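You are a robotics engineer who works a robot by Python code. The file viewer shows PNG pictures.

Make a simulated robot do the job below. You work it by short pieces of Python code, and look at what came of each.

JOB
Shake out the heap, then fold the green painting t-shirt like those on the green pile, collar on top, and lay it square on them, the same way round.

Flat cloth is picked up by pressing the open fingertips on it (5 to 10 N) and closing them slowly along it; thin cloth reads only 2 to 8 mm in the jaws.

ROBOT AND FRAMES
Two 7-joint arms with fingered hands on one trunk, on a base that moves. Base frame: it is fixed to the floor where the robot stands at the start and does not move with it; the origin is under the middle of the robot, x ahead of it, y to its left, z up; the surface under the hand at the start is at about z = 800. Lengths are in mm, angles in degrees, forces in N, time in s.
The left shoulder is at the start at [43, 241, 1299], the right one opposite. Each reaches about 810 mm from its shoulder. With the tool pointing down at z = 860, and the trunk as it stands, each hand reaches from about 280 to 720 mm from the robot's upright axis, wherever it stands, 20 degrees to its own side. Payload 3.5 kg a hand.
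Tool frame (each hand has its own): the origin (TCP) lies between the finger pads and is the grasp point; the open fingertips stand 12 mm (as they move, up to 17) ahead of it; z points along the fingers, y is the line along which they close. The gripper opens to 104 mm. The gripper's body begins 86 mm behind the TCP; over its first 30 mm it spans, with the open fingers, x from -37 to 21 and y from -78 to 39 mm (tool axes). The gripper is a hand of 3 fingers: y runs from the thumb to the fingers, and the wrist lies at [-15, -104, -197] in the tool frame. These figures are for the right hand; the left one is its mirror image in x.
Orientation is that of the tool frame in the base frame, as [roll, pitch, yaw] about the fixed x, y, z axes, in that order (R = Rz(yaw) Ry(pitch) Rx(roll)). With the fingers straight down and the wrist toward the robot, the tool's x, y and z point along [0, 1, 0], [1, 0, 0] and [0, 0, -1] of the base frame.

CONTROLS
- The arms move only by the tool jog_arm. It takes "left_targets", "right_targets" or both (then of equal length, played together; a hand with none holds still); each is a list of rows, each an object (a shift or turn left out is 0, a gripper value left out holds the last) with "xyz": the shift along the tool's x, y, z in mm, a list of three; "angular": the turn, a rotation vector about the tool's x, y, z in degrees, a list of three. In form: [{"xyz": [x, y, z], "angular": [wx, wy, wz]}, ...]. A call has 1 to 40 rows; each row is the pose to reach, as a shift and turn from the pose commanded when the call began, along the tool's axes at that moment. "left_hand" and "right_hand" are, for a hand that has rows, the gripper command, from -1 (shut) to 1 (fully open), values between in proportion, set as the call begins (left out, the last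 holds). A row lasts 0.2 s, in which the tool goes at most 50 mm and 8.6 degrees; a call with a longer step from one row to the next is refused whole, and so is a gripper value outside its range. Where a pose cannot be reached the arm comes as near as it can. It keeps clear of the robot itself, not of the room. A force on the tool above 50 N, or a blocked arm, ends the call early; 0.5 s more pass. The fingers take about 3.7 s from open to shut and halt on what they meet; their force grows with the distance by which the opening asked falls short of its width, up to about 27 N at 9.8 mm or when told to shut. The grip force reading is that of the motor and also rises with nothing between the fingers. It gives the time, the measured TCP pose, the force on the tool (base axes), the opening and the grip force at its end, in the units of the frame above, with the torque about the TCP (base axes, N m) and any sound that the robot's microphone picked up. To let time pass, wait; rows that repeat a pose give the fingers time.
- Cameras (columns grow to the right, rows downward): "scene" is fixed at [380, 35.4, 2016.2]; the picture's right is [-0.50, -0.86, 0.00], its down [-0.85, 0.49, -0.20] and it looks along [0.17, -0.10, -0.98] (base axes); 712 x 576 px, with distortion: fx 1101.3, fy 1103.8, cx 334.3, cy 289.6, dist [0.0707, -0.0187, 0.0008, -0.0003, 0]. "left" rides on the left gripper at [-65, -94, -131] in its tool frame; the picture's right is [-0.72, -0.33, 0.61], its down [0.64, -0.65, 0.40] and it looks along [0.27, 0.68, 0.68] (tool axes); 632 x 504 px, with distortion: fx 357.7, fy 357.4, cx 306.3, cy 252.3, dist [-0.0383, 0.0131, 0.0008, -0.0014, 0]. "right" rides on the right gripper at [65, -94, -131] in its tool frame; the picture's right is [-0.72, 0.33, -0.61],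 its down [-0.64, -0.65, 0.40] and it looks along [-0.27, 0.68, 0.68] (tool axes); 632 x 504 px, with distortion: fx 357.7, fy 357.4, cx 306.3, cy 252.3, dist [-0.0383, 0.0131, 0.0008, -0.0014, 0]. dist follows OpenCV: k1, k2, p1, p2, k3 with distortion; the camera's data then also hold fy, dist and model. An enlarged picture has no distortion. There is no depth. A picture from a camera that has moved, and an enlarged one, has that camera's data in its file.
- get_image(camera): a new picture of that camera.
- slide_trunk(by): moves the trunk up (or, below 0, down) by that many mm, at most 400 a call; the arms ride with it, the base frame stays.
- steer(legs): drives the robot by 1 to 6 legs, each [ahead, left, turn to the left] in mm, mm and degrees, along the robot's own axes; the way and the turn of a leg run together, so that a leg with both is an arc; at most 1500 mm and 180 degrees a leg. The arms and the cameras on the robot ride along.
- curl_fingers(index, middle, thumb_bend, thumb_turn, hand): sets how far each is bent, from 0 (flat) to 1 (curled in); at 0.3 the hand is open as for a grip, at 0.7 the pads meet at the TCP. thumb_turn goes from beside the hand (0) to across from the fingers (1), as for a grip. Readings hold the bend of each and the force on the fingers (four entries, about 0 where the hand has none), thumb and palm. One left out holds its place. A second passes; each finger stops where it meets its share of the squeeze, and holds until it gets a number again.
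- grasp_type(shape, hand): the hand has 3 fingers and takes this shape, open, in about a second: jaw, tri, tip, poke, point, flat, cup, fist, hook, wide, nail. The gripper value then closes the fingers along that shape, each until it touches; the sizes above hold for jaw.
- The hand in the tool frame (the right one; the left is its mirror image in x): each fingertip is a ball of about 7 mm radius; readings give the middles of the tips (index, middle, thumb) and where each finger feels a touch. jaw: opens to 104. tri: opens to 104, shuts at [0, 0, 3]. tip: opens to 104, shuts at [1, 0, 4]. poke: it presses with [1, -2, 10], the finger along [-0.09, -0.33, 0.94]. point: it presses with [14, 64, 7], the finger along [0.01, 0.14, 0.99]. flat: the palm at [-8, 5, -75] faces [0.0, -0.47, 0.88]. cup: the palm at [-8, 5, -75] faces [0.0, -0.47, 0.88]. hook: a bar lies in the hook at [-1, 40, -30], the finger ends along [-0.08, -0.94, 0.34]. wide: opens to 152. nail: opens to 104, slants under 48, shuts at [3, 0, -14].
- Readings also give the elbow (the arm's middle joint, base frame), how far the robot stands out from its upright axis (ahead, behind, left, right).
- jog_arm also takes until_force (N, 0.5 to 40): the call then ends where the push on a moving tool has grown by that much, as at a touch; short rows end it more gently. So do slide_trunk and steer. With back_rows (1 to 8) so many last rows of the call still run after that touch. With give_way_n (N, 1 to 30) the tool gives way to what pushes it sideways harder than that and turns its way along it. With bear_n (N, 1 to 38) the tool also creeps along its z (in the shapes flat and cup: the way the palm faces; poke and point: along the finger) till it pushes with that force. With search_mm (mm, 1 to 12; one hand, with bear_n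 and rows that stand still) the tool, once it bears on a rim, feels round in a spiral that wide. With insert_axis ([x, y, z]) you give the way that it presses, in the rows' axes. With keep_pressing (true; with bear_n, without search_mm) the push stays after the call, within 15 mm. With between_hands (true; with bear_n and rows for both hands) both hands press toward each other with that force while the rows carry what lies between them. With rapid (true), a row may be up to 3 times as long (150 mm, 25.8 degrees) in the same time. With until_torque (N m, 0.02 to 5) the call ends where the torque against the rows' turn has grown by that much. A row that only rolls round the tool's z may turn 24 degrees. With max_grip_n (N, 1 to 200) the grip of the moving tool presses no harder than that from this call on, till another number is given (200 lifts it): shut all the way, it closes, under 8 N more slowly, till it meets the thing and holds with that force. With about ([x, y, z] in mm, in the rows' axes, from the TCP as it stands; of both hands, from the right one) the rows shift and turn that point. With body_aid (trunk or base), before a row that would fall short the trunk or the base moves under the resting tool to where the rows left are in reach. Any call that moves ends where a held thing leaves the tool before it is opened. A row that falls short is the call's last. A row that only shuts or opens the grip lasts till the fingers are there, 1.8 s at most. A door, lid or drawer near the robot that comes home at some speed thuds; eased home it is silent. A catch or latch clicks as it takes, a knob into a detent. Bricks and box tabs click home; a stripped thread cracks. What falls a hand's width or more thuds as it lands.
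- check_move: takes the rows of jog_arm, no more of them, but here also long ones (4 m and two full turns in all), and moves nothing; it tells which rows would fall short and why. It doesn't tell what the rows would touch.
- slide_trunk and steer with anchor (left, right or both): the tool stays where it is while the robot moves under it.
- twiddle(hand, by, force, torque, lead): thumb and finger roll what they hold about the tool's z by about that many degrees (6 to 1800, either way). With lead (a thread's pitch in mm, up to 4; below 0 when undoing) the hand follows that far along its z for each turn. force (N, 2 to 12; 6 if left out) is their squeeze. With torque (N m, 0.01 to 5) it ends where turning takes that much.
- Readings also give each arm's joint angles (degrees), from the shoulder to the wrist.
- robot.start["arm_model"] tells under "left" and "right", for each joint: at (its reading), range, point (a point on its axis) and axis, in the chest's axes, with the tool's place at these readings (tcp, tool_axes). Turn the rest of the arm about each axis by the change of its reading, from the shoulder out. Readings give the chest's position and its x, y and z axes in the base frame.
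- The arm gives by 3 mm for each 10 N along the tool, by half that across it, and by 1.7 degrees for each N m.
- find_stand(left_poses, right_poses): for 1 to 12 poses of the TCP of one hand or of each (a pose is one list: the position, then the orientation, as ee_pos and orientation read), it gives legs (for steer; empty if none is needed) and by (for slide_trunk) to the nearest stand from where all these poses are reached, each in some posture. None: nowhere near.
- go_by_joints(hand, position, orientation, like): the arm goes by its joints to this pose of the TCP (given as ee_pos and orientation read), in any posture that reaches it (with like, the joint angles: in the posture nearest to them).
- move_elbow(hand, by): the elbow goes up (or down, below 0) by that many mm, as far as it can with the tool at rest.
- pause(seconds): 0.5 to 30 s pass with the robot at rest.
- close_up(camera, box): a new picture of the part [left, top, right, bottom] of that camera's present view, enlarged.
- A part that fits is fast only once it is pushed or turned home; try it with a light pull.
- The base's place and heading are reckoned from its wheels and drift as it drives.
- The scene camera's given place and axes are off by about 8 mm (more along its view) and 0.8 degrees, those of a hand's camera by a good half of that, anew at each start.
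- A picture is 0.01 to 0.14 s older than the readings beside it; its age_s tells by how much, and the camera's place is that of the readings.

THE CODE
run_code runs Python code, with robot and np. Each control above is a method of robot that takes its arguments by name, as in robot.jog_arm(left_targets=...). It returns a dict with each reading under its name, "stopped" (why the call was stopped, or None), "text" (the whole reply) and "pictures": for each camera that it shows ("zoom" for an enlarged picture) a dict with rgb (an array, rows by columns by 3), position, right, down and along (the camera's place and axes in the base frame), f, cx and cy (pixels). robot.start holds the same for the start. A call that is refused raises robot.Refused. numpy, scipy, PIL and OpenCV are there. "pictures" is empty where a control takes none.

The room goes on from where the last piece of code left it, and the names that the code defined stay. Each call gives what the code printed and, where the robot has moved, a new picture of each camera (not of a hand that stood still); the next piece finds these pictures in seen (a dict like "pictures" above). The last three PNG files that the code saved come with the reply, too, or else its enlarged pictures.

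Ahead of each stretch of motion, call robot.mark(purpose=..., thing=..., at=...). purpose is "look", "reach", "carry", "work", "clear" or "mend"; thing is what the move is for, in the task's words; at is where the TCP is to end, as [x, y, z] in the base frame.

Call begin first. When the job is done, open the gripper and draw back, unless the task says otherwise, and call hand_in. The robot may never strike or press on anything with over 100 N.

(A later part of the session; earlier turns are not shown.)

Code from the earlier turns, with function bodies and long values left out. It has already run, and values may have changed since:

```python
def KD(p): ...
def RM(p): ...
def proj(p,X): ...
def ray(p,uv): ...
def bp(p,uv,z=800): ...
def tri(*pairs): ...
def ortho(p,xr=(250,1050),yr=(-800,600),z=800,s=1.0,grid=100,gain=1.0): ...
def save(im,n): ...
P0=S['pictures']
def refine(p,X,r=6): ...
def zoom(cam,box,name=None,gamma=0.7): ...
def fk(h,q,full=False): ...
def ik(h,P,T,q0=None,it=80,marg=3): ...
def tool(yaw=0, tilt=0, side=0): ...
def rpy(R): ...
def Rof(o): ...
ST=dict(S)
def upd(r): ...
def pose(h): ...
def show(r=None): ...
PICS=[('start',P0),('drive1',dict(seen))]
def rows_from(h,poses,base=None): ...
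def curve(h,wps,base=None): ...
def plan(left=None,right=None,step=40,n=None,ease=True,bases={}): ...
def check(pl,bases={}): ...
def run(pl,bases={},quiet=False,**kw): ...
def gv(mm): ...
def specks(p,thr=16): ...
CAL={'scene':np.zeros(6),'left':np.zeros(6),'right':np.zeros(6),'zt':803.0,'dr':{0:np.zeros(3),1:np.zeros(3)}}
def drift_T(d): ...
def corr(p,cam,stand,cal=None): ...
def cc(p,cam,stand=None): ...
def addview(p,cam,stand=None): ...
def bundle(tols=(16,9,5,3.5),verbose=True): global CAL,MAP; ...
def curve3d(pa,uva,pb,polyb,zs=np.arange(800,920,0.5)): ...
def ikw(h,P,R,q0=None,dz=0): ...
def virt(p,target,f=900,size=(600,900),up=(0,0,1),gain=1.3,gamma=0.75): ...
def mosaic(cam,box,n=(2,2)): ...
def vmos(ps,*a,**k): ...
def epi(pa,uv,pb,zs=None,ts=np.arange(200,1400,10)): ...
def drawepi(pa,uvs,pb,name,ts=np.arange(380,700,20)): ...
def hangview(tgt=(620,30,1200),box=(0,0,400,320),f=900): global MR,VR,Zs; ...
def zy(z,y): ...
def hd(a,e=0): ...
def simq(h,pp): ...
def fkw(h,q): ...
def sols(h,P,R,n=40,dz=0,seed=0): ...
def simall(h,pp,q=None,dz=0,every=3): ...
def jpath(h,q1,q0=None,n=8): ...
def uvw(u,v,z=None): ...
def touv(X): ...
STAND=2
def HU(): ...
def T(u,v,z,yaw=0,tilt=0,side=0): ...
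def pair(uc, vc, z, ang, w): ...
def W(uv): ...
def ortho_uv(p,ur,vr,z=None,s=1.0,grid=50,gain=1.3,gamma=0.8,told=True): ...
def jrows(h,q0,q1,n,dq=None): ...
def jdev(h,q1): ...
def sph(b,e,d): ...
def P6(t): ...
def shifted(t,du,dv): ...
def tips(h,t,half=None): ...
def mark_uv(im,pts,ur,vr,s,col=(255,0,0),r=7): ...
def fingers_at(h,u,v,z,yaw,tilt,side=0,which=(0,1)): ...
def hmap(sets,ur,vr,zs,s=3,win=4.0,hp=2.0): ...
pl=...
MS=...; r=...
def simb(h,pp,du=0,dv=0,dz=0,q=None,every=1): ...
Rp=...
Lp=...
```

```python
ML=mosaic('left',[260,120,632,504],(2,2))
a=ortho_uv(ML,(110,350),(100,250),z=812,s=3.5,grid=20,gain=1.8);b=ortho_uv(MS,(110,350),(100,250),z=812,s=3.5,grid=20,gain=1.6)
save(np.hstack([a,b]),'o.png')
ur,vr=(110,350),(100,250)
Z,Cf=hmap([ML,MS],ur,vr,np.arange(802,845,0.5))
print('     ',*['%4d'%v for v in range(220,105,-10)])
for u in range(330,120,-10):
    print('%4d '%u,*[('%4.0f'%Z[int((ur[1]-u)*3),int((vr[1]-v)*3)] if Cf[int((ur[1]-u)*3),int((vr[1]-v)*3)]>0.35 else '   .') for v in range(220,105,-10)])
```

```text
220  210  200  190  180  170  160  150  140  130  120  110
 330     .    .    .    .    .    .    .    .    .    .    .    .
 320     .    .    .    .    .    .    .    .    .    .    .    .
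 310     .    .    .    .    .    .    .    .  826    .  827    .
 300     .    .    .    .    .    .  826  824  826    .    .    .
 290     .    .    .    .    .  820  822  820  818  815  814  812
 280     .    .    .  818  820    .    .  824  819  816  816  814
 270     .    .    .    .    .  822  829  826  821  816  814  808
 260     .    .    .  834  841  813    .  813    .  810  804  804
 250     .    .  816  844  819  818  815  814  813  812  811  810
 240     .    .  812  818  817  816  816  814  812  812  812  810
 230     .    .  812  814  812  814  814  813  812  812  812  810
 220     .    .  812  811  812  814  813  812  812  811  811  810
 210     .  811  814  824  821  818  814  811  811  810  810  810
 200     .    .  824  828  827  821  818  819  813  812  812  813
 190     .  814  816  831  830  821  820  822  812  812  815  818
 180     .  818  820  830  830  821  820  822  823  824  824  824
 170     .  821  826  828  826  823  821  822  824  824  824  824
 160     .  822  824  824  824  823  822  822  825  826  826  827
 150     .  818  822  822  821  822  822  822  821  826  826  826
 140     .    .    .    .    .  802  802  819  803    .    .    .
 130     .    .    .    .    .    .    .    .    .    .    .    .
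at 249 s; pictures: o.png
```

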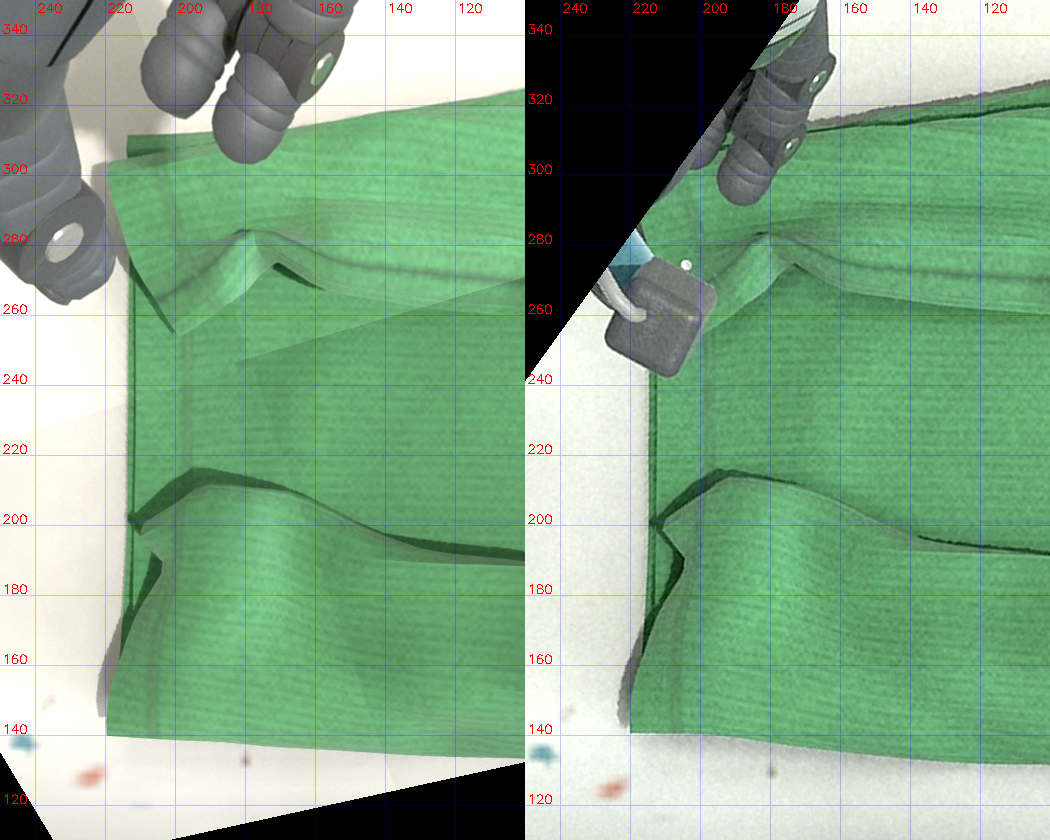

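```python
robot.mark(purpose='reach',thing='hem corners of the green t-shirt',at=list(uvw(158,201,818)))
r=upd(robot.steer(legs=[[50,130,0]]));print(r['stopped']);show()
STAND+=1; CAL['dr'][STAND]=CAL['dr'][STAND-1].copy()
for c in ('left','right'):
    p=robot.get_image(camera=c)['pictures'][c];addview(p,c)
bundle((8,4,3))
print(touv(pose('left')[0]),touv(pose('right')[0]),touv([*ST['robot x, y, heading'][:2],0]))
```

```text
None
left [674.7, 454.1, 899.2] [-157.8, -0.2, 65.4] F [-1.0, 0.1, 0.9] open 30.8 grip 0.0 q [82.5, 57.1, -87.0, 90.2, 82.3, -66.2, -1.6] elb [397.0, 557.0, 1169.0]
right [673.7, 209.4, 905.0] [-175.8, 0.0, -171.2] F [0.6, -0.1, -0.3] open 45.1 grip 0.1 q [95.2, 7.1, -108.2, 80.9, 103.4, -40.3, -21.5] elb [648.0, -138.0, 1197.0]
t 250.3 stopped None base [242.8, 44.0, 10.4] chest [285.2, 50.6, 1216.3] [-310.0, 444.0]
obs 414 pts 84 rms 0.3 [('s', 53), ('s', 46), ('l', 34), ('l', 36), ('r', 40), ('r', 37), ('l', 21), ('s', 32), ('s', 33), ('r', 8), ('s', 20), ('l', 2), ('r', 7), ('r', 14), ('l', 13), ('l', 12), ('r', 6)]
{'scene': array([ 4.15, -1.25, -2.84, -0.29,  0.16,  0.57]), 'left': array([ 1.79,  0.43,  4.76, -0.06, -0.53,  0.18]), 'right': array([ 0.28,  2.34, -0.06,  0.24, -0.25, -0.21]), 'zt': np.float64(802.98), 'dr': {0: array([0., 0., 0.]), 1: array([-1.58, -0.27, -0.29]), 2: array([-1.3 , -0.26, -0.43]), 3: array([-0.96,  0.69, -0.65])}}
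[313.36744706 322.65279402 899.2       ] [266.72392996  82.43732343 905.        ] [-187.47139146    0.34846917    0.        ]
at 250 s; pictures: scene, right, left
```

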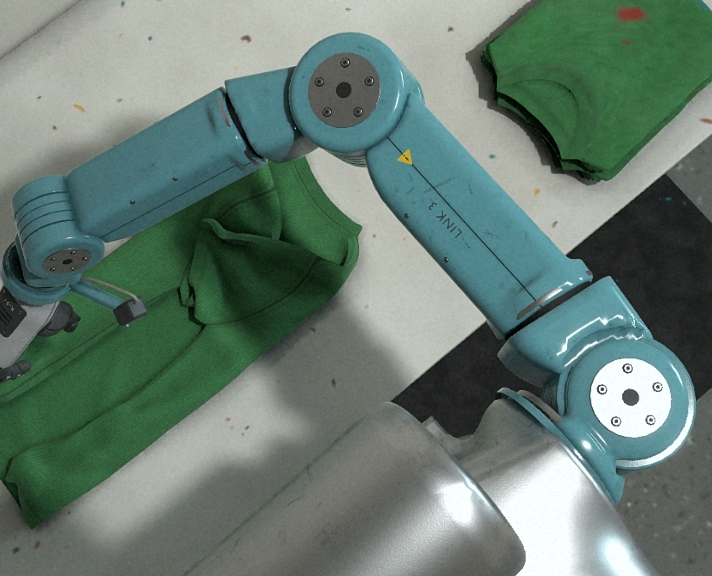

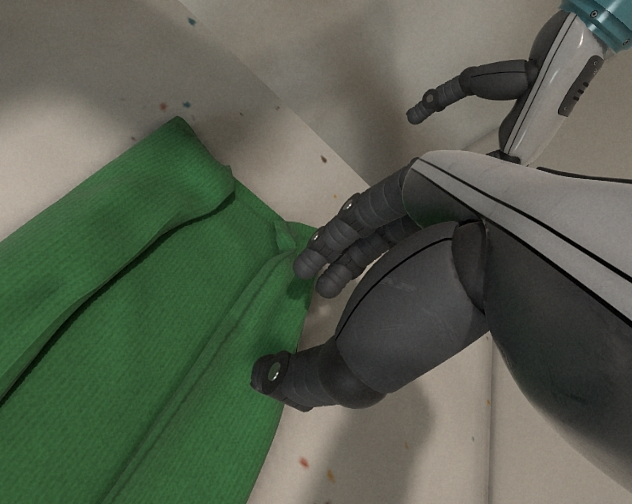

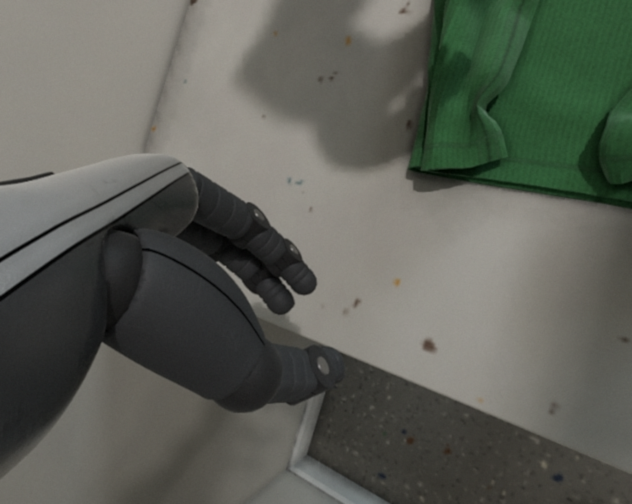

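```python
p=cc(seen['left'],'left')
print(touv(bp(p,(314,458),0)),touv(bp(p,(390,502),0)),touv(bp(p,(328,385),0)))
print('elbow',touv(ST['left_elbow']))
pl=plan(left=[T(296,230,880,-78,0),T(292,201,848,-90,6),T(292,201,824,-90,6)],right=[T(175,180,885,90,-6),T(158,201,848,90,-6),T(158,201,824,90,-6)],step=36)
simb('left',pl['left'],every=3);simb('right',pl['right'],every=3);r=check(pl)
MS=mosaic('scene',[0,60,440,576],(2,2)); save(ortho_uv(MS,(50,400),(-330,270),z=815,s=1.8),'o.png')
```

```text
[562.2807384  887.83294551   0.        ] [319.37086676 887.27955302   0.        ] [586.0607226  663.51778236   0.        ]
elbow [  59.74615642  475.56434013 1169.        ]
   0 [312, 317, 899] [82, 58, -87, 91, 83, -65, -4] 0.3 elb [58, 477, 1168] wr [300, 346, 1121]
   3 [306, 283, 895] [79, 59, -84, 94, 91, -58, -22] 0.1 elb [50, 481, 1160] wr [289, 344, 1110]
   6 [299, 248, 886] [74, 58, -82, 93, 100, -54, -43] 0.1 elb [50, 478, 1146] wr [287, 339, 1090]
   9 [293, 207, 863] [69, 52, -79, 87, 112, -56, -67] 0.1 elb [63, 458, 1120] wr [299, 325, 1052]
   11 [292, 201, 824] [64, 48, -78, 79, 115, -56, -78] 0.0 elb [68, 442, 1098] wr [307, 325, 1009]
   0 [259, 90, 905] [96, 6, -109, 82, 103, -40, -19] 0.3 elb [176, -247, 1198] wr [271, 0, 1109]
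   3 [221, 130, 901] [98, -1, -112, 84, 98, -37, -9] 0.0 elb [175, -212, 1208] wr [233, 42, 1107]
   6 [189, 164, 892] [98, -8, -114, 83, 95, -35, -1] 0.0 elb [170, -176, 1207] wr [203, 79, 1098]
   9 [161, 197, 865] [95, -15, -117, 78, 92, -33, 4] 0.0 elb [157, -138, 1192] wr [176, 113, 1072]
   11 [158, 201, 824] [90, -18, -120, 73, 90, -30, 3] 0.1 elb [150, -127, 1165] wr [173, 118, 1031]
every row is in reach
left fingertips at the last pose, as now bent (base frame): [[675.0, 307.0, 823.0], [692.0, 310.0, 823.0], [672.0, 352.0, 819.0]]
right fingertips at the last pose, as now bent (base frame): [[533.0, 333.0, 817.0], [550.0, 336.0, 817.0], [550.0, 274.0, 824.0]]
at 250 s; pictures: scene, o.png
```

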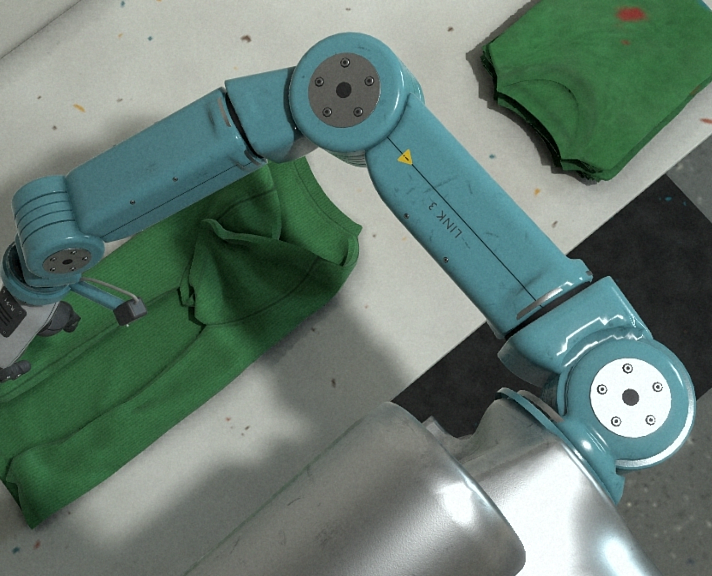

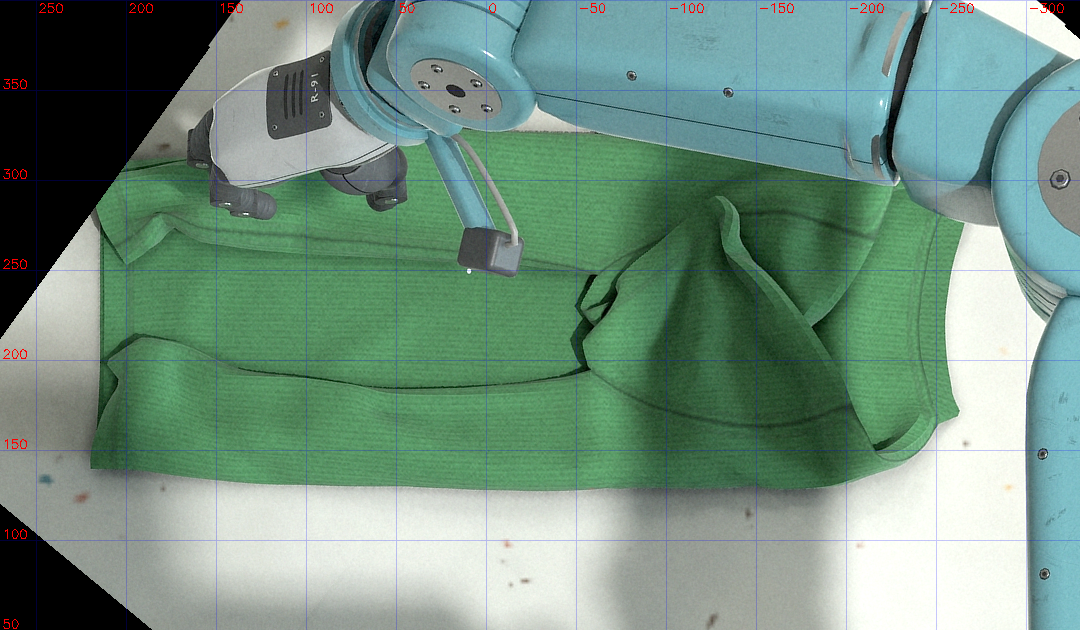

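```python
pl=plan(left=[T(296,230,880,-78,0),T(291,201,848,-90,6),T(291,201,820,-90,6)],right=[T(175,180,885,90,-6),T(157,201,848,90,-6),T(157,201,821,90,-6)],step=36)
r=check(pl)
if 'every row' in r['text']:
    r=run(pl,left_hand=gv(35),right_hand=gv(35))
    print(touv(tips('left',pose('left'))).round(1),touv(tips('right',pose('right'))).round(1))
    ZR=cc(zoom('right',[180,180,480,430],'r.png'),'right');ZL=cc(zoom('left',[180,180,480,430],'l.png'),'left')
```

```text
every row is in reach
left fingertips at the last pose, as now bent (base frame): [[674.0, 307.0, 819.0], [691.0, 310.0, 819.0], [671.0, 352.0, 815.0]]
right fingertips at the last pose, as now bent (base frame): [[532.0, 333.0, 814.0], [549.0, 336.0, 814.0], [549.0, 274.0, 821.0]]
left at [675.1 329.9 819.9] err [-0.3 -0.5 -0.1] rot err 0.2 F [0.6, 0.3, 0.8] open 34.6 grip 0.0 q [62.9, 47.3, -77.0, 78.5, 114.0, -56.5, -78.0]
right at [543.8 305.1 821.2] err [ 0.  -0.3  0.2] rot err 0.2 F [-0.3, -0.3, -0.1] open 34.3 grip 0.0 q [67.1, -11.3, -92.9, 72.1, 64.4, -53.4, -6.0]
t 253.1 stopped None []
[[284.5 176.1 818.2]
 [301.9 176.2 818.4]
 [291.4 225.4 814.3]] [[151.1 225.5 814.5]
 [168.2 224.5 814.8]
 [157.1 175.  820.5]]
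at 253 s; pictures: scene, right, left, r.png, l.png
```

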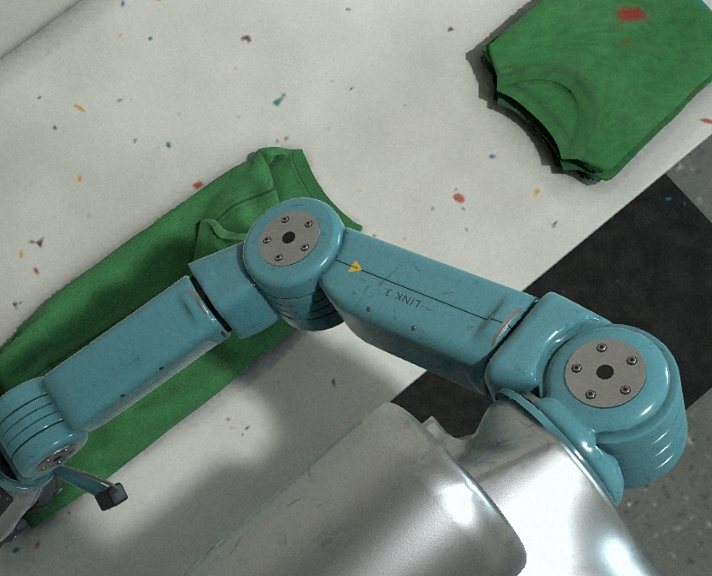

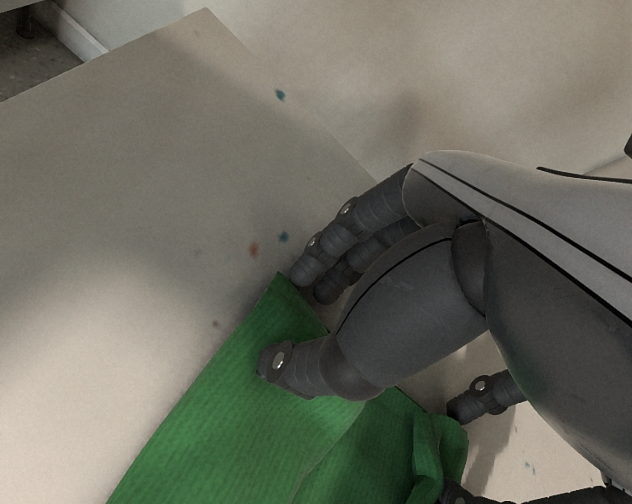

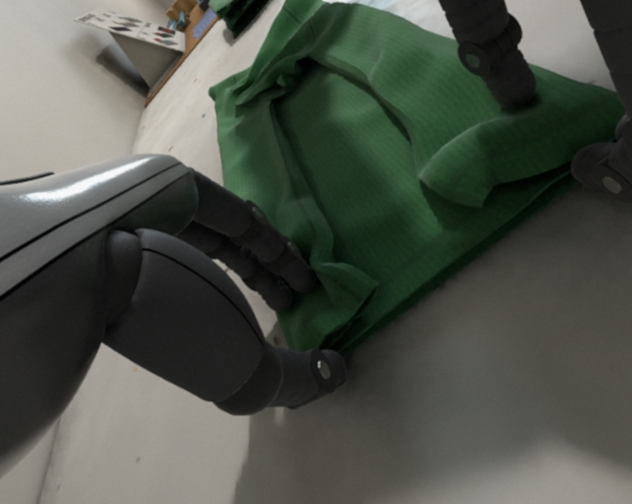

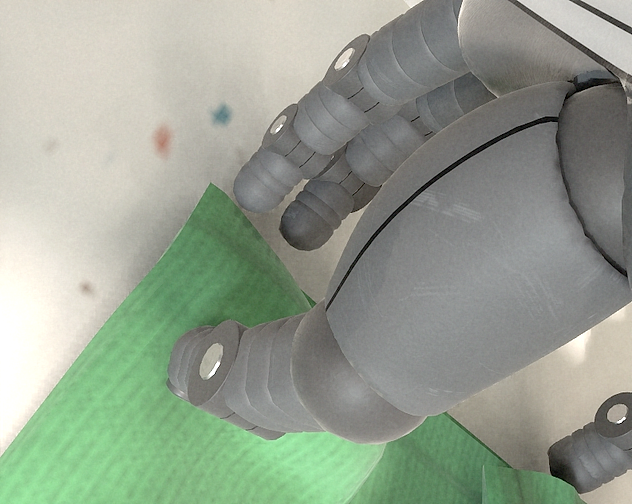

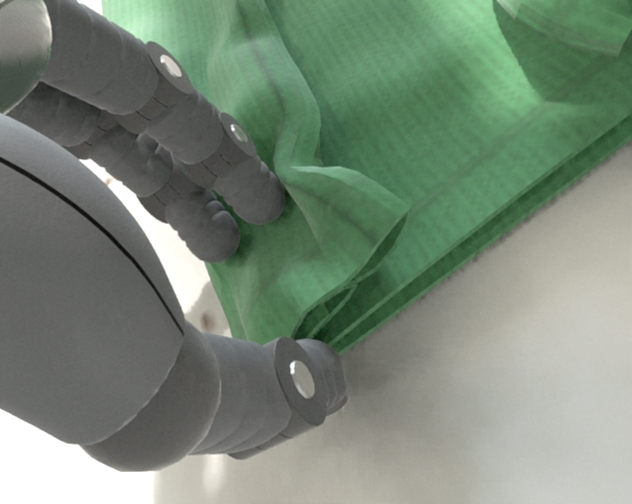

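```python
robot.mark(purpose='work',thing='fold the green t-shirt in half, hem up to the shoulders',at=list(uvw(152,-215,850)))
r=upd(robot.jog_arm(left_targets=[{}]*3,right_targets=[{}]*3,bear_n=6));show()
r=upd(robot.jog_arm(left_targets=[{}]*9,right_targets=[{}]*9,left_hand=-1,right_hand=-1,bear_n=6));show()
pl=plan(left=[T(291,196,838,-90,2),T(291,176,866,-90,-10)],right=[T(157,196,838,90,-4),T(157,176,866,90,3)],step=20)
r=check(pl)
if 'every row' in r['text']:
    r=run(pl)
    ZL=cc(zoom('left',[250,0,632,430],'l.png'),'left')
```

```text
left [675.5, 329.8, 816.7] [174.0, -0.1, 10.7] F [-0.4, 0.5, 2.7] open 34.6 grip 0.0 q [62.5, 47.0, -76.9, 78.0, 114.0, -56.4, -78.4] elb [411.0, 523.0, 1092.0]
right [543.8, 304.8, 814.2] [-174.1, -0.1, -169.1] F [-0.3, 0.1, 1.2] open 34.6 grip 0.0 q [66.4, -11.4, -93.2, 71.2, 64.2, -52.7, -6.6] elb [577.0, -51.0, 1066.0]
t 254.3 stopped None base [242.9, 44.5, 10.4] chest [284.9, 50.3, 1216.6] [-310.0, 444.0]
left [676.0, 329.0, 817.3] [174.0, -0.1, 10.7] F [-0.1, -0.5, 6.1] open 0.0 grip 27.2 q [62.5, 46.9, -76.8, 77.9, 114.0, -56.4, -78.3] elb [412.0, 523.0, 1092.0]
right [543.7, 304.6, 812.4] [-174.1, 0.0, -169.1] F [1.0, -0.9, 6.3] open 0.0 grip 27.0 q [66.2, -11.5, -93.3, 70.9, 64.0, -52.5, -6.7] elb [577.0, -50.0, 1065.0]
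t 258.3 stopped None base [242.9, 44.5, 10.4] chest [284.5, 49.8, 1216.7] [-310.0, 444.0]
every row is in reach
left fingertips at the last pose, as now bent (base frame): [[674.0, 300.0, 858.0], [691.0, 300.0, 860.0], [678.0, 315.0, 861.0]]
right fingertips at the last pose, as now bent (base frame): [[541.0, 281.0, 860.0], [559.0, 285.0, 860.0], [551.0, 267.0, 860.0]]
left at [680.2 306.7 863.8] err [ 0.1  0.9 -2.2] rot err 0.3 F [-0.7, 0.3, 0.4] open 0.0 grip 27.6 q [75.3, 43.7, -84.5, 90.0, 94.7, -61.7, -49.5]
right at [548.8 280.3 863.9] err [ 0.4 -0.5 -2.1] rot err 0.3 F [0.2, -0.2, 0.0] open 0.0 grip 26.9 q [67.5, 0.3, -88.6, 89.1, 62.3, -51.0, -2.6]
t 260.3 stopped None []
at 260 s; pictures: scene, right, left, l.png
```

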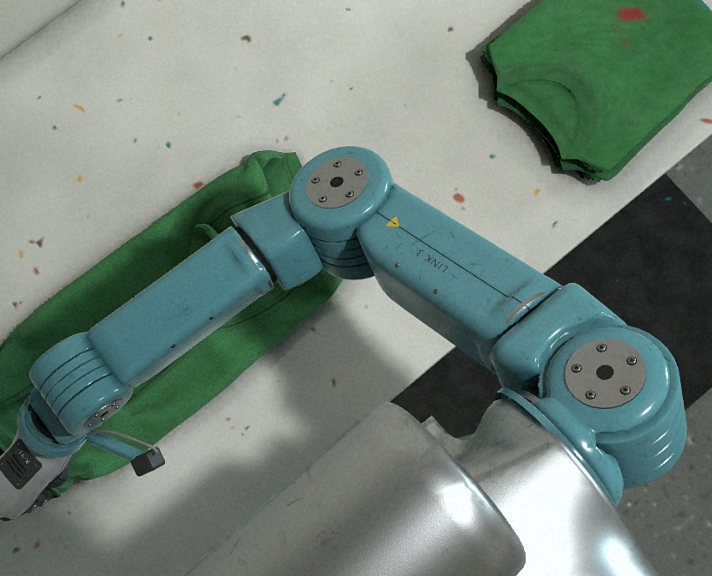

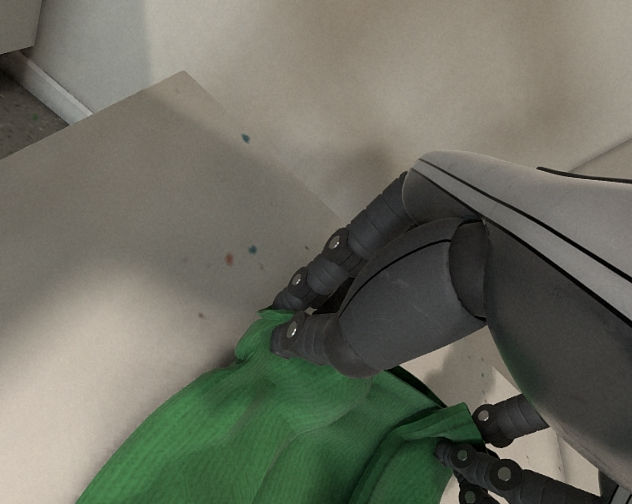

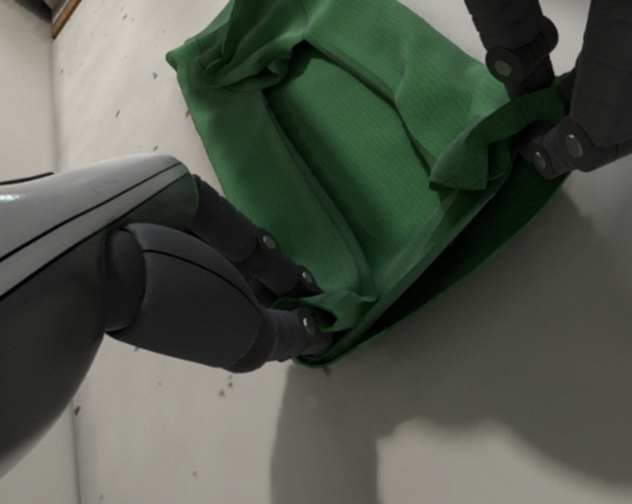

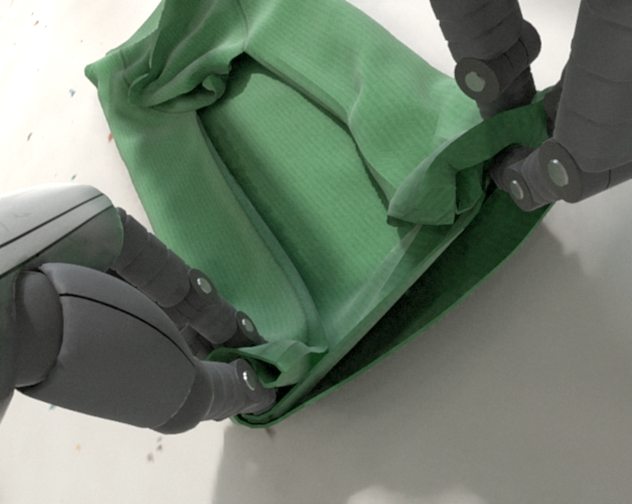

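```python
R1=[T(157,140,920,90,8),T(157,55,975,90,16)];L1=[T(291,140,920,-90,-18),T(291,55,975,-90,-26)]
print('a');o=simb('right',R1);qR=o[-1][0];o=simb('left',L1);qL=o[-1][0]
for dv in (-190,-210):
    print(dv)
    simb('right',[T(157,55+dv,975,90,16),T(157,-205,915,90,28),T(157,-245,846,90,36),T(157,-200,900,90,10),T(157,-48,832,90,-35)],0,dv,q=qR)
    simb('left',[T(291,55+dv,975,-90,-26),T(291,-205,915,-90,-36),T(291,-245,846,-90,-45),T(291,-200,900,-90,-10),T(296,-48,832,-90,35)],0,dv,q=qL)
im=ortho_uv(cc(P0['scene'],'scene',0) if isinstance(P0,dict) and 'scene' in P0 else cc(P0,'scene',0),(-100,620),(-1000,-300),z=815,s=1.2);save(im,'o.png')
print(type(P0),type(PICS),list(PICS.keys()) if isinstance(PICS,dict) else len(PICS))
```

```text
a
   0 [157, 140, 920] [70, 10, -84, 103, 65, -52, 0] 0.3 elb [145, -268, 1081] wr [171, 9, 1101]
   1 [157, 55, 975] [70, 31, -77, 120, 75, -47, -6] 0.3 elb [121, -372, 1097] wr [171, -99, 1136]
   0 [291, 140, 920] [84, 37, -86, 93, 91, -71, -35] 0.0 elb [129, 395, 1160] wr [305, 178, 1140]
   1 [291, 55, 975] [93, 19, -87, 86, 90, -81, -23] 0.1 elb [170, 306, 1194] wr [305, 62, 1198]
-190
   0 [157, -135, 975] [70, 31, -77, 120, 75, -47, -7] 0.0 elb [121, -562, 1097] wr [172, -289, 1136]
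   1 [157, -205, 915] [55, 48, -76, 118, 100, -31, -48] 0.2 elb [44, -636, 1071] wr [171, -389, 1040]
   2 [157, -245, 846] [35, 48, -64, 104, 126, -38, -89] 0.1 elb [-12, -640, 1026] wr [172, -445, 944]
   3 [157, -200, 900] [69, 40, -87, 120, 76, -42, -16] 0.2 elb [95, -605, 1101] wr [171, -337, 1076]
   4 [157, -48, 832] [68, -20, -90, 63, 62, -83, -6] 6.4 elb [114, -303, 1084] wr [169, -29, 1055]
   0 [291, -135, 975] [93, 19, -87, 86, 90, -81, -23] 0.1 elb [170, 116, 1194] wr [305, -127, 1198]
   1 [291, -205, 915] [89, -2, -94, 64, 85, -82, -23] 0.3 elb [172, 7, 1172] wr [305, -236, 1136]
   2 [291, -245, 846] [77, -20, -90, 37, 69, -84, -31] 9.1 elb [133, -81, 1122] wr [297, -300, 1063]
   3 [291, -200, 900] [73, 15, -74, 82, 79, -71, -30] 0.3 elb [152, 102, 1100] wr [305, -131, 1112]
   4 [296, -48, 832] [44, 35, -47, 62, 126, -71, -99] 0.1 elb [49, 203, 1019] wr [310, 150, 934]
-210
   0 [157, -155, 975] [70, 31, -77, 120, 75, -47, -7] 0.0 elb [121, -582, 1097] wr [172, -309, 1136]
   1 [157, -205, 915] [56, 44, -78, 118, 94, -30, -42] 0.5 elb [56, -643, 1066] wr [171, -389, 1041]
   2 [157, -245, 846] [36, 46, -65, 104, 123, -36, -86] 0.1 elb [-4, -649, 1020] wr [172, -444, 944]
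   3 [157, -200, 900] [70, 36, -88, 118, 74, -42, -13] 0.3 elb [105, -608, 1097] wr [172, -337, 1076]
   4 [157, -48, 832] [68, -20, -90, 64, 61, -81, -5] 19.4 elb [114, -323, 1084] wr [166, -48, 1056]
   0 [291, -155, 975] [93, 19, -87, 86, 90, -81, -23] 0.1 elb [170, 96, 1194] wr [305, -147, 1198]
   1 [291, -205, 915] [89, 2, -94, 69, 85, -82, -22] 0.1 elb [175, 8, 1172] wr [306, -236, 1136]
   2 [291, -245, 846] [81, -19, -101, 36, 81, -82, -31] 0.5 elb [139, -97, 1135] wr [305, -310, 1060]
   3 [291, -200, 900] [81, 20, -86, 84, 88, -63, -30] 0.1 elb [158, 105, 1135] wr [306, -131, 1112]
   4 [296, -48, 832] [49, 39, -58, 60, 137, -70, -104] 0.2 elb [55, 198, 1038] wr [310, 150, 934]
<class 'dict'> <class 'list'> 3
at 260 s; pictures: o.png
```

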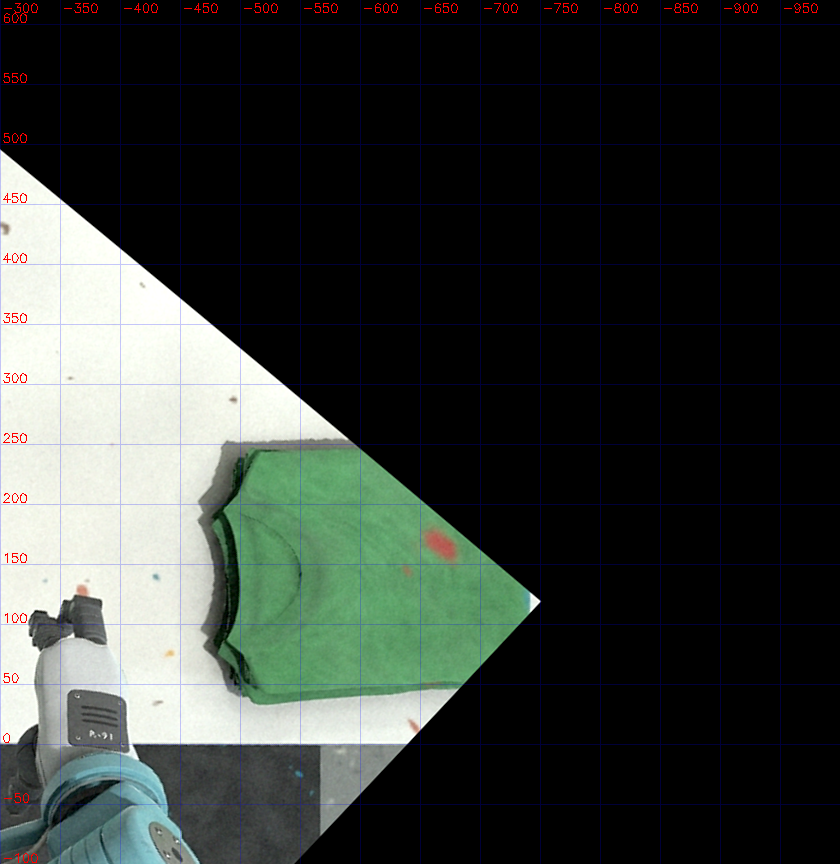

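```python
pl=plan(left=[T(291,140,920,-90,-17),T(291,60,975,-90,-24)],right=[T(157,140,920,90,8),T(157,60,975,90,16)],step=32)
r=check(pl)
if 'every row' in r['text']:
    r=run(pl)
    pA=robot.get_image(camera='scene')['pictures']['scene'];save(pA['rgb'],'s.png')
    r=upd(robot.steer(legs=[[0,-195,0]]));print(r['stopped']);show()
    STAND+=1; CAL['dr'][STAND]=CAL['dr'][STAND-1].copy()
    for c in ('left','right'):
        p=robot.get_image(camera=c)['pictures'][c];addview(p,c)
    bundle((8,4,3))
    print(touv(pose('left')[0]),touv(pose('right')[0]),touv([*ST['robot x, y, heading'][:2],0]))
    MS=mosaic('scene',[0,60,440,576],(2,2)); save(ortho_uv(MS,(50,400),(-330,270),z=815,s=1.8),'o.png')
```

```text
every row is in reach
left fingertips at the last pose, as now bent (base frame): [[695.0, 187.0, 968.0], [713.0, 186.0, 970.0], [700.0, 200.0, 975.0]]
right fingertips at the last pose, as now bent (base frame): [[563.0, 168.0, 971.0], [582.0, 171.0, 971.0], [573.0, 155.0, 968.0]]
left at [701.3 192.  975.2] err [-0.4  0.1  0.2] rot err 0.4 F [-1.3, 1.3, 0.2] open 0.0 grip 27.1 q [92.2, 21.1, -86.5, 87.2, 91.1, -79.5, -24.3]
right at [569.5 166.6 974.2] err [-0.6 -0.3 -0.8] rot err 0.3 F [-0.2, 0.0, -0.5] open 0.0 grip 27.2 q [70.2, 29.9, -77.4, 119.9, 74.3, -46.8, -6.3]
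t 262.2 stopped None []
None
left [738.3, -5.1, 974.9] [-156.2, 0.0, 10.6] F [-1.2, -0.2, 0.8] open 0.0 grip 27.1 q [92.2, 21.1, -86.5, 87.2, 91.0, -79.4, -24.4] elb [568.0, 229.0, 1192.0]
right [606.6, -30.5, 974.2] [163.6, -0.1, -169.2] F [-0.4, -0.3, 0.4] open 0.0 grip 26.9 q [70.2, 29.8, -77.5, 119.8, 74.4, -46.9, -6.3] elb [653.0, -456.0, 1096.0]
t 263.7 stopped None base [281.2, -153.6, 10.7] chest [322.3, -147.6, 1216.5] [-311.0, 443.0]
obs 459 pts 95 rms 0.36 [('s', 53), ('s', 46), ('l', 34), ('l', 36), ('r', 40), ('r', 42), ('l', 21), ('s', 33), ('s', 34), ('r', 8), ('s', 20), ('l', 2), ('r', 7), ('r', 15), ('l', 13), ('l', 12), ('r', 9), ('l', 23), ('r', 11)]
{'scene': array([ 4.3 ,  0.45, -1.62, -0.39,  0.19,  0.65]), 'left': array([ 2.11,  0.97,  5.6 , -0.05, -0.52,  0.25]), 'right': array([-0.23,  2.47,  1.01,  0.18, -0.26, -0.15]), 'zt': np.float64(801.98), 'dr': {0: array([0., 0., 0.]), 1: array([-1.5 , -0.25, -0.29]), 2: array([-1.07, -0.6 , -0.4 ]), 3: array([-0.22, -0.56, -0.56]), 4: array([-0.47,  1.87, -0.98])}}
[ 290.47275321 -142.58666082  974.9       ] [ 156.34630179 -142.20583245  974.2       ] [-186.64430934 -200.48284911    0.        ]
at 267 s; pictures: scene, right, left, s.png, o.png
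```

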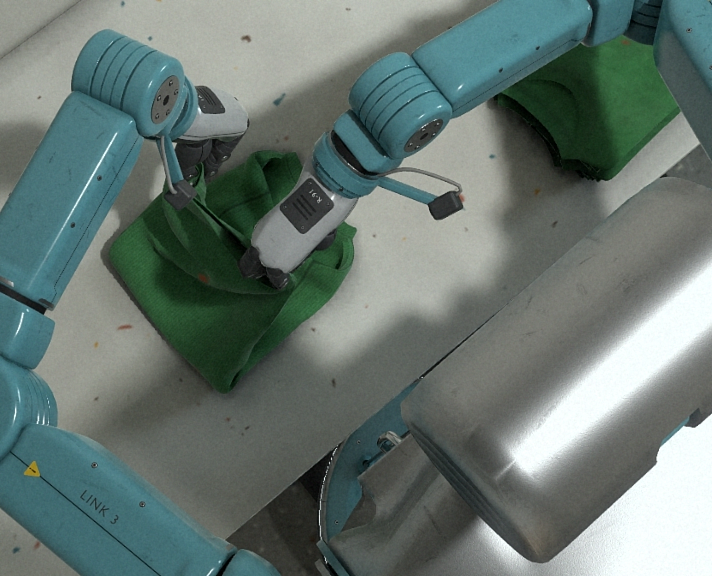

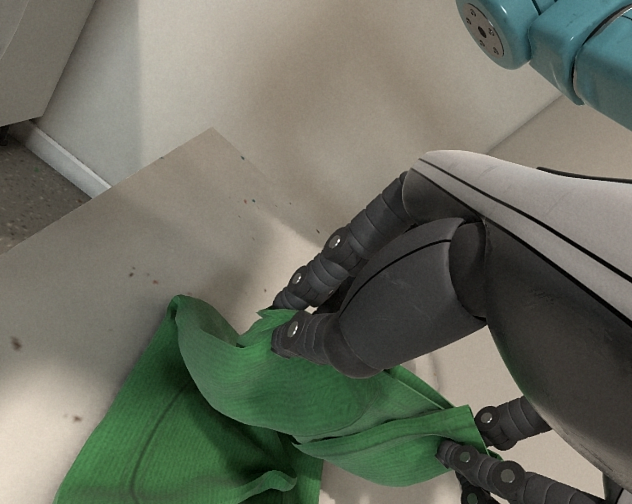

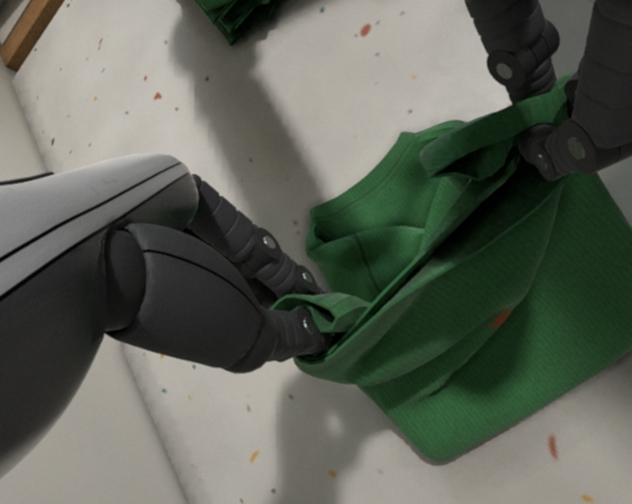

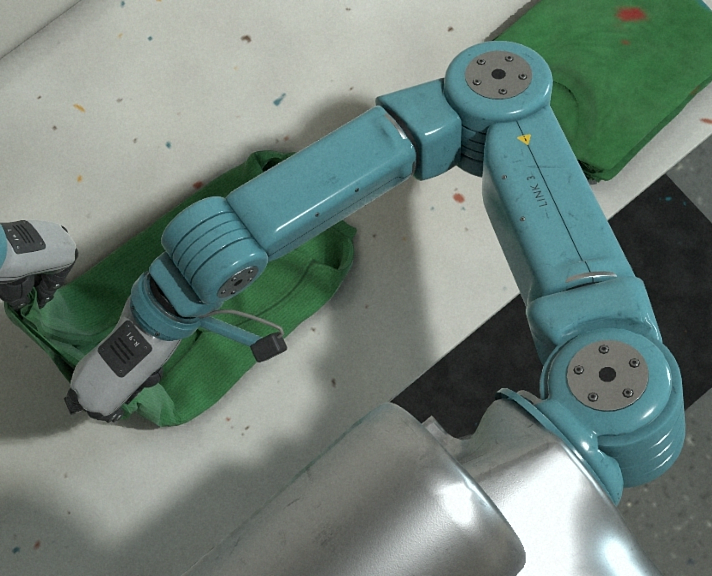

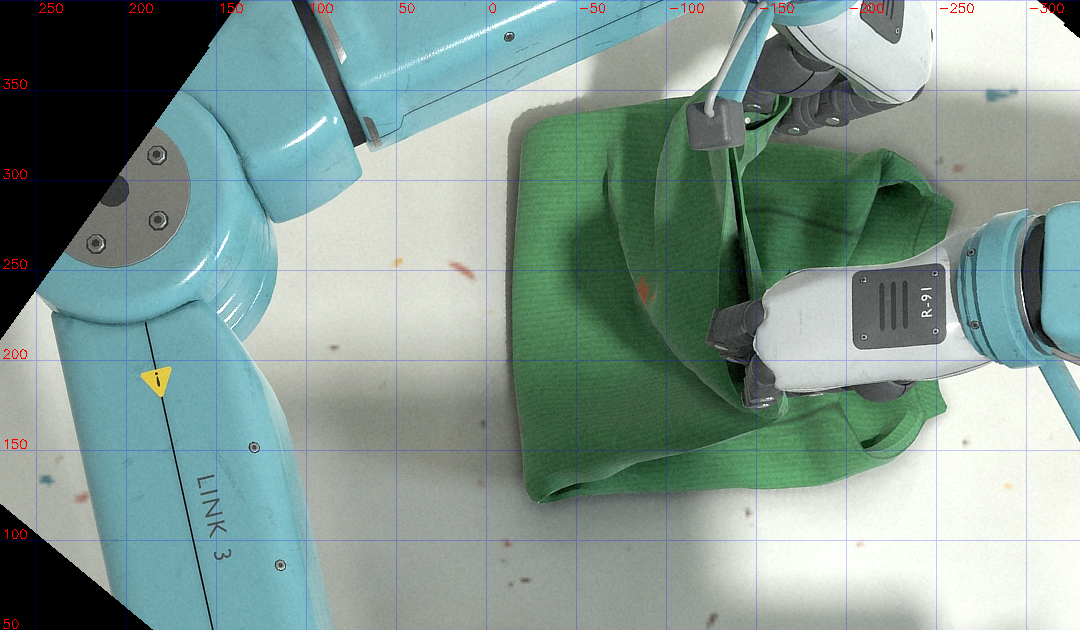

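```python
pl=plan(left=[T(293,-200,922,-90,-33),T(294,-236,864,-90,-40)],right=[T(156,-200,922,90,26),T(155,-236,864,90,34)],step=24)
r=check(pl)
if 'every row' in r['text']:
    r=run(pl)
    MS=mosaic('scene',[0,60,440,576],(2,2)); save(ortho_uv(MS,(80,380),(-330,50),z=825,s=2.6),'o.png')
```

```text
every row is in reach
left fingertips at the last pose, as now bent (base frame): [[753.0, -97.0, 857.0], [770.0, -98.0, 857.0], [759.0, -86.0, 866.0]]
right fingertips at the last pose, as now bent (base frame): [[616.0, -118.0, 862.0], [636.0, -114.0, 861.0], [626.0, -129.0, 855.0]]
left at [759.3 -94.  863.8] err [-0.4  2.1 -0.2] rot err 0.3 F [-2.6, 0.5, 1.8] open 0.0 grip 27.1 q [82.6, -12.0, -95.2, 48.0, 79.6, -81.5, -27.7]
right at [ 622.5 -120.9  864.1] err [-0.8  1.9  0.1] rot err 0.1 F [0.0, -0.6, 1.2] open 0.0 grip 26.7 q [38.8, 47.2, -66.0, 109.0, 116.7, -34.4, -76.9]
t 268.9 stopped None []
at 269 s; pictures: scene, right, left, o.png
```

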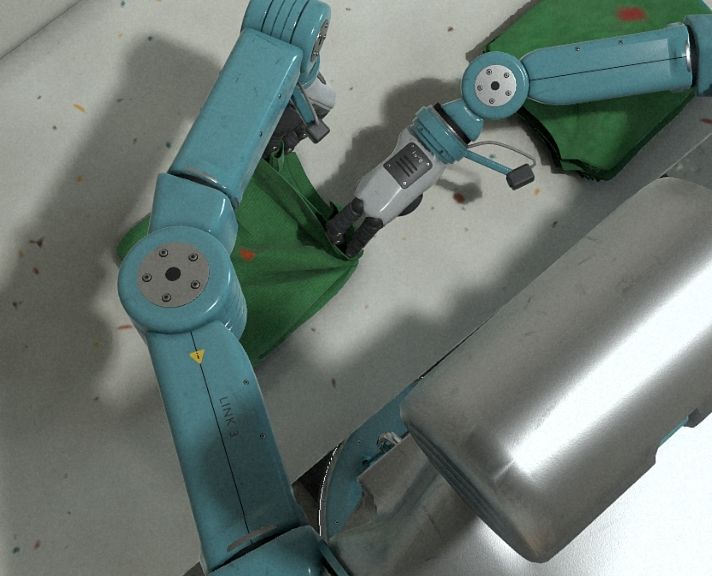

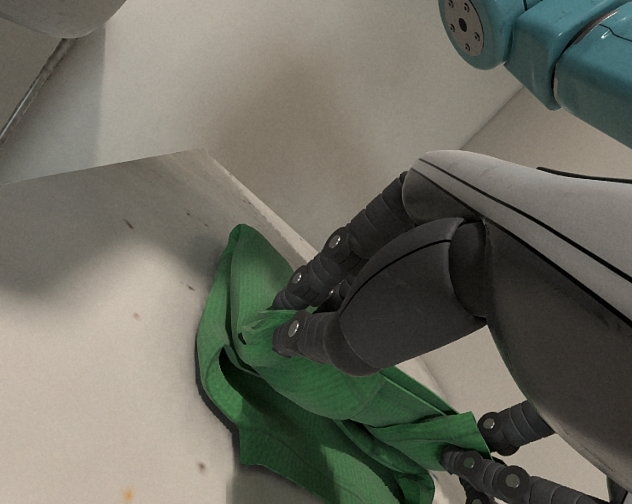

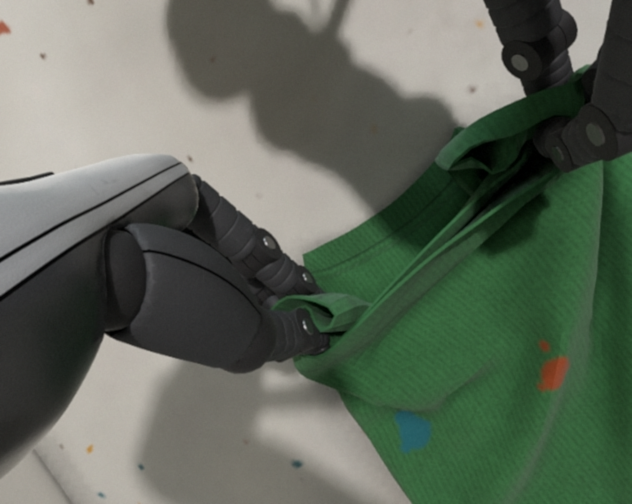

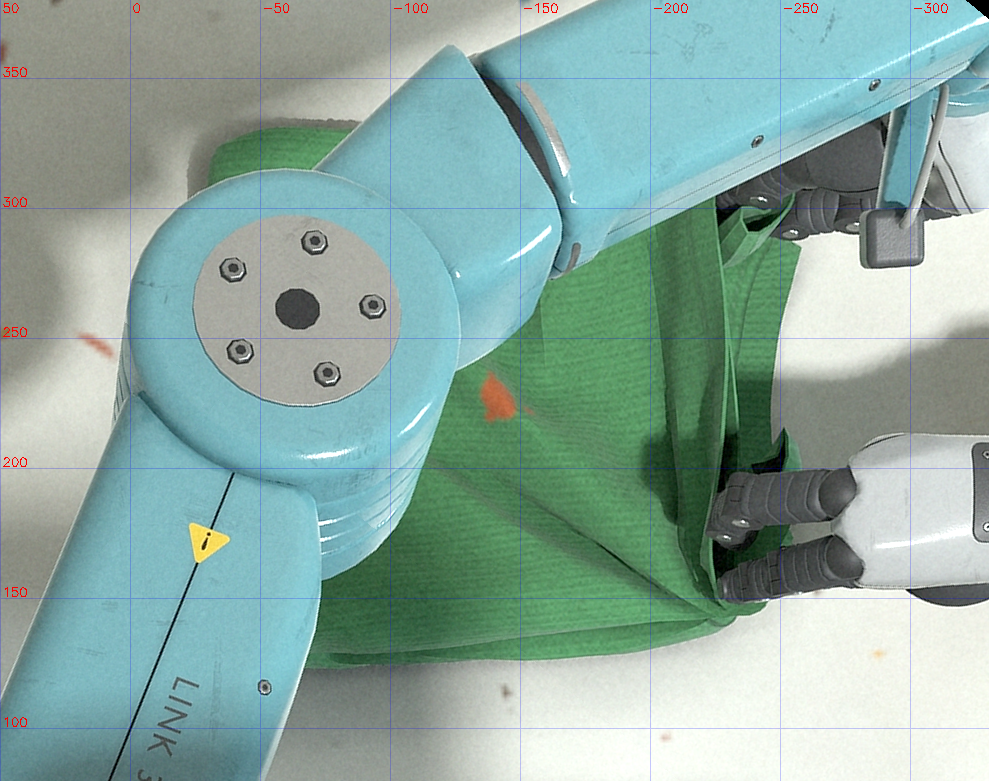

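```python
pl=plan(left=[T(295,-238,846,-90,-41)],right=[T(154,-238,846,90,35)],n=2)
r=check(pl)
if 'every row' in r['text']:
    r=run(pl)
    robot.mark(purpose='clear',thing='hem of the green t-shirt',at=list(uvw(156,-262,885)))
    r=upd(robot.jog_arm(left_targets=[{}]*5,right_targets=[{}]*5,left_hand=gv(20),right_hand=gv(20)))
    pl=plan(left=[T(295,-264,843,-90,-27),T(295,-274,858,-90,-16),T(295,-262,890,-90,-6)],right=[T(154,-264,843,90,24),T(154,-274,858,90,14),T(154,-262,890,90,4)],step=20)
    r=check(pl)
    if 'every row' in r['text']:
        r=run(pl)
        MS=mosaic('scene',[0,60,440,576],(2,2)); save(ortho_uv(MS,(80,380),(-330,50),z=825,s=2.6),'o.png')
```

```text
every row is in reach
left fingertips at the last pose, as now bent (base frame): [[754.0, -100.0, 840.0], [772.0, -101.0, 840.0], [761.0, -90.0, 848.0]]
right fingertips at the last pose, as now bent (base frame): [[616.0, -122.0, 844.0], [636.0, -118.0, 843.0], [627.0, -132.0, 837.0]]
left at [761.5 -98.5 846.6] err [ 0.4 -0.6  0.6] rot err 0.2 F [-2.2, 0.3, 1.5] open 0.0 grip 26.9 q [80.4, -16.4, -96.0, 39.6, 78.7, -80.6, -31.1]
right at [ 623.3 -124.9  845.9] err [ 0.6  0.1 -0.1] rot err 0.4 F [-0.1, -0.8, 0.6] open 0.0 grip 26.8 q [36.2, 46.2, -65.0, 105.5, 119.9, -35.7, -83.0]
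t 270.5 stopped None []
every row is in reach
left fingertips at the last pose, as now bent (base frame): [[763.0, -139.0, 884.0], [779.0, -135.0, 884.0], [762.0, -103.0, 889.0]]
right fingertips at the last pose, as now bent (base frame): [[618.0, -133.0, 887.0], [635.0, -130.0, 887.0], [631.0, -166.0, 885.0]]
left at [ 765.9 -121.2  890.6] err [0.2 0.2 0.6] rot err 0.1 F [-0.5, 0.0, -0.1] open 20.3 grip 0.1 q [76.8, 9.1, -81.9, 73.3, 84.9, -61.4, -30.6]
right at [ 627.7 -148.7  889.5] err [ 0.4 -0.2 -0.5] rot err 0.4 F [-0.4, -0.7, -0.8] open 21.3 grip 0.0 q [64.1, 46.3, -80.4, 122.1, 77.5, -50.4, -22.0]
t 275.0 stopped None []
at 275 s; pictures: scene, right, left, o.png
```

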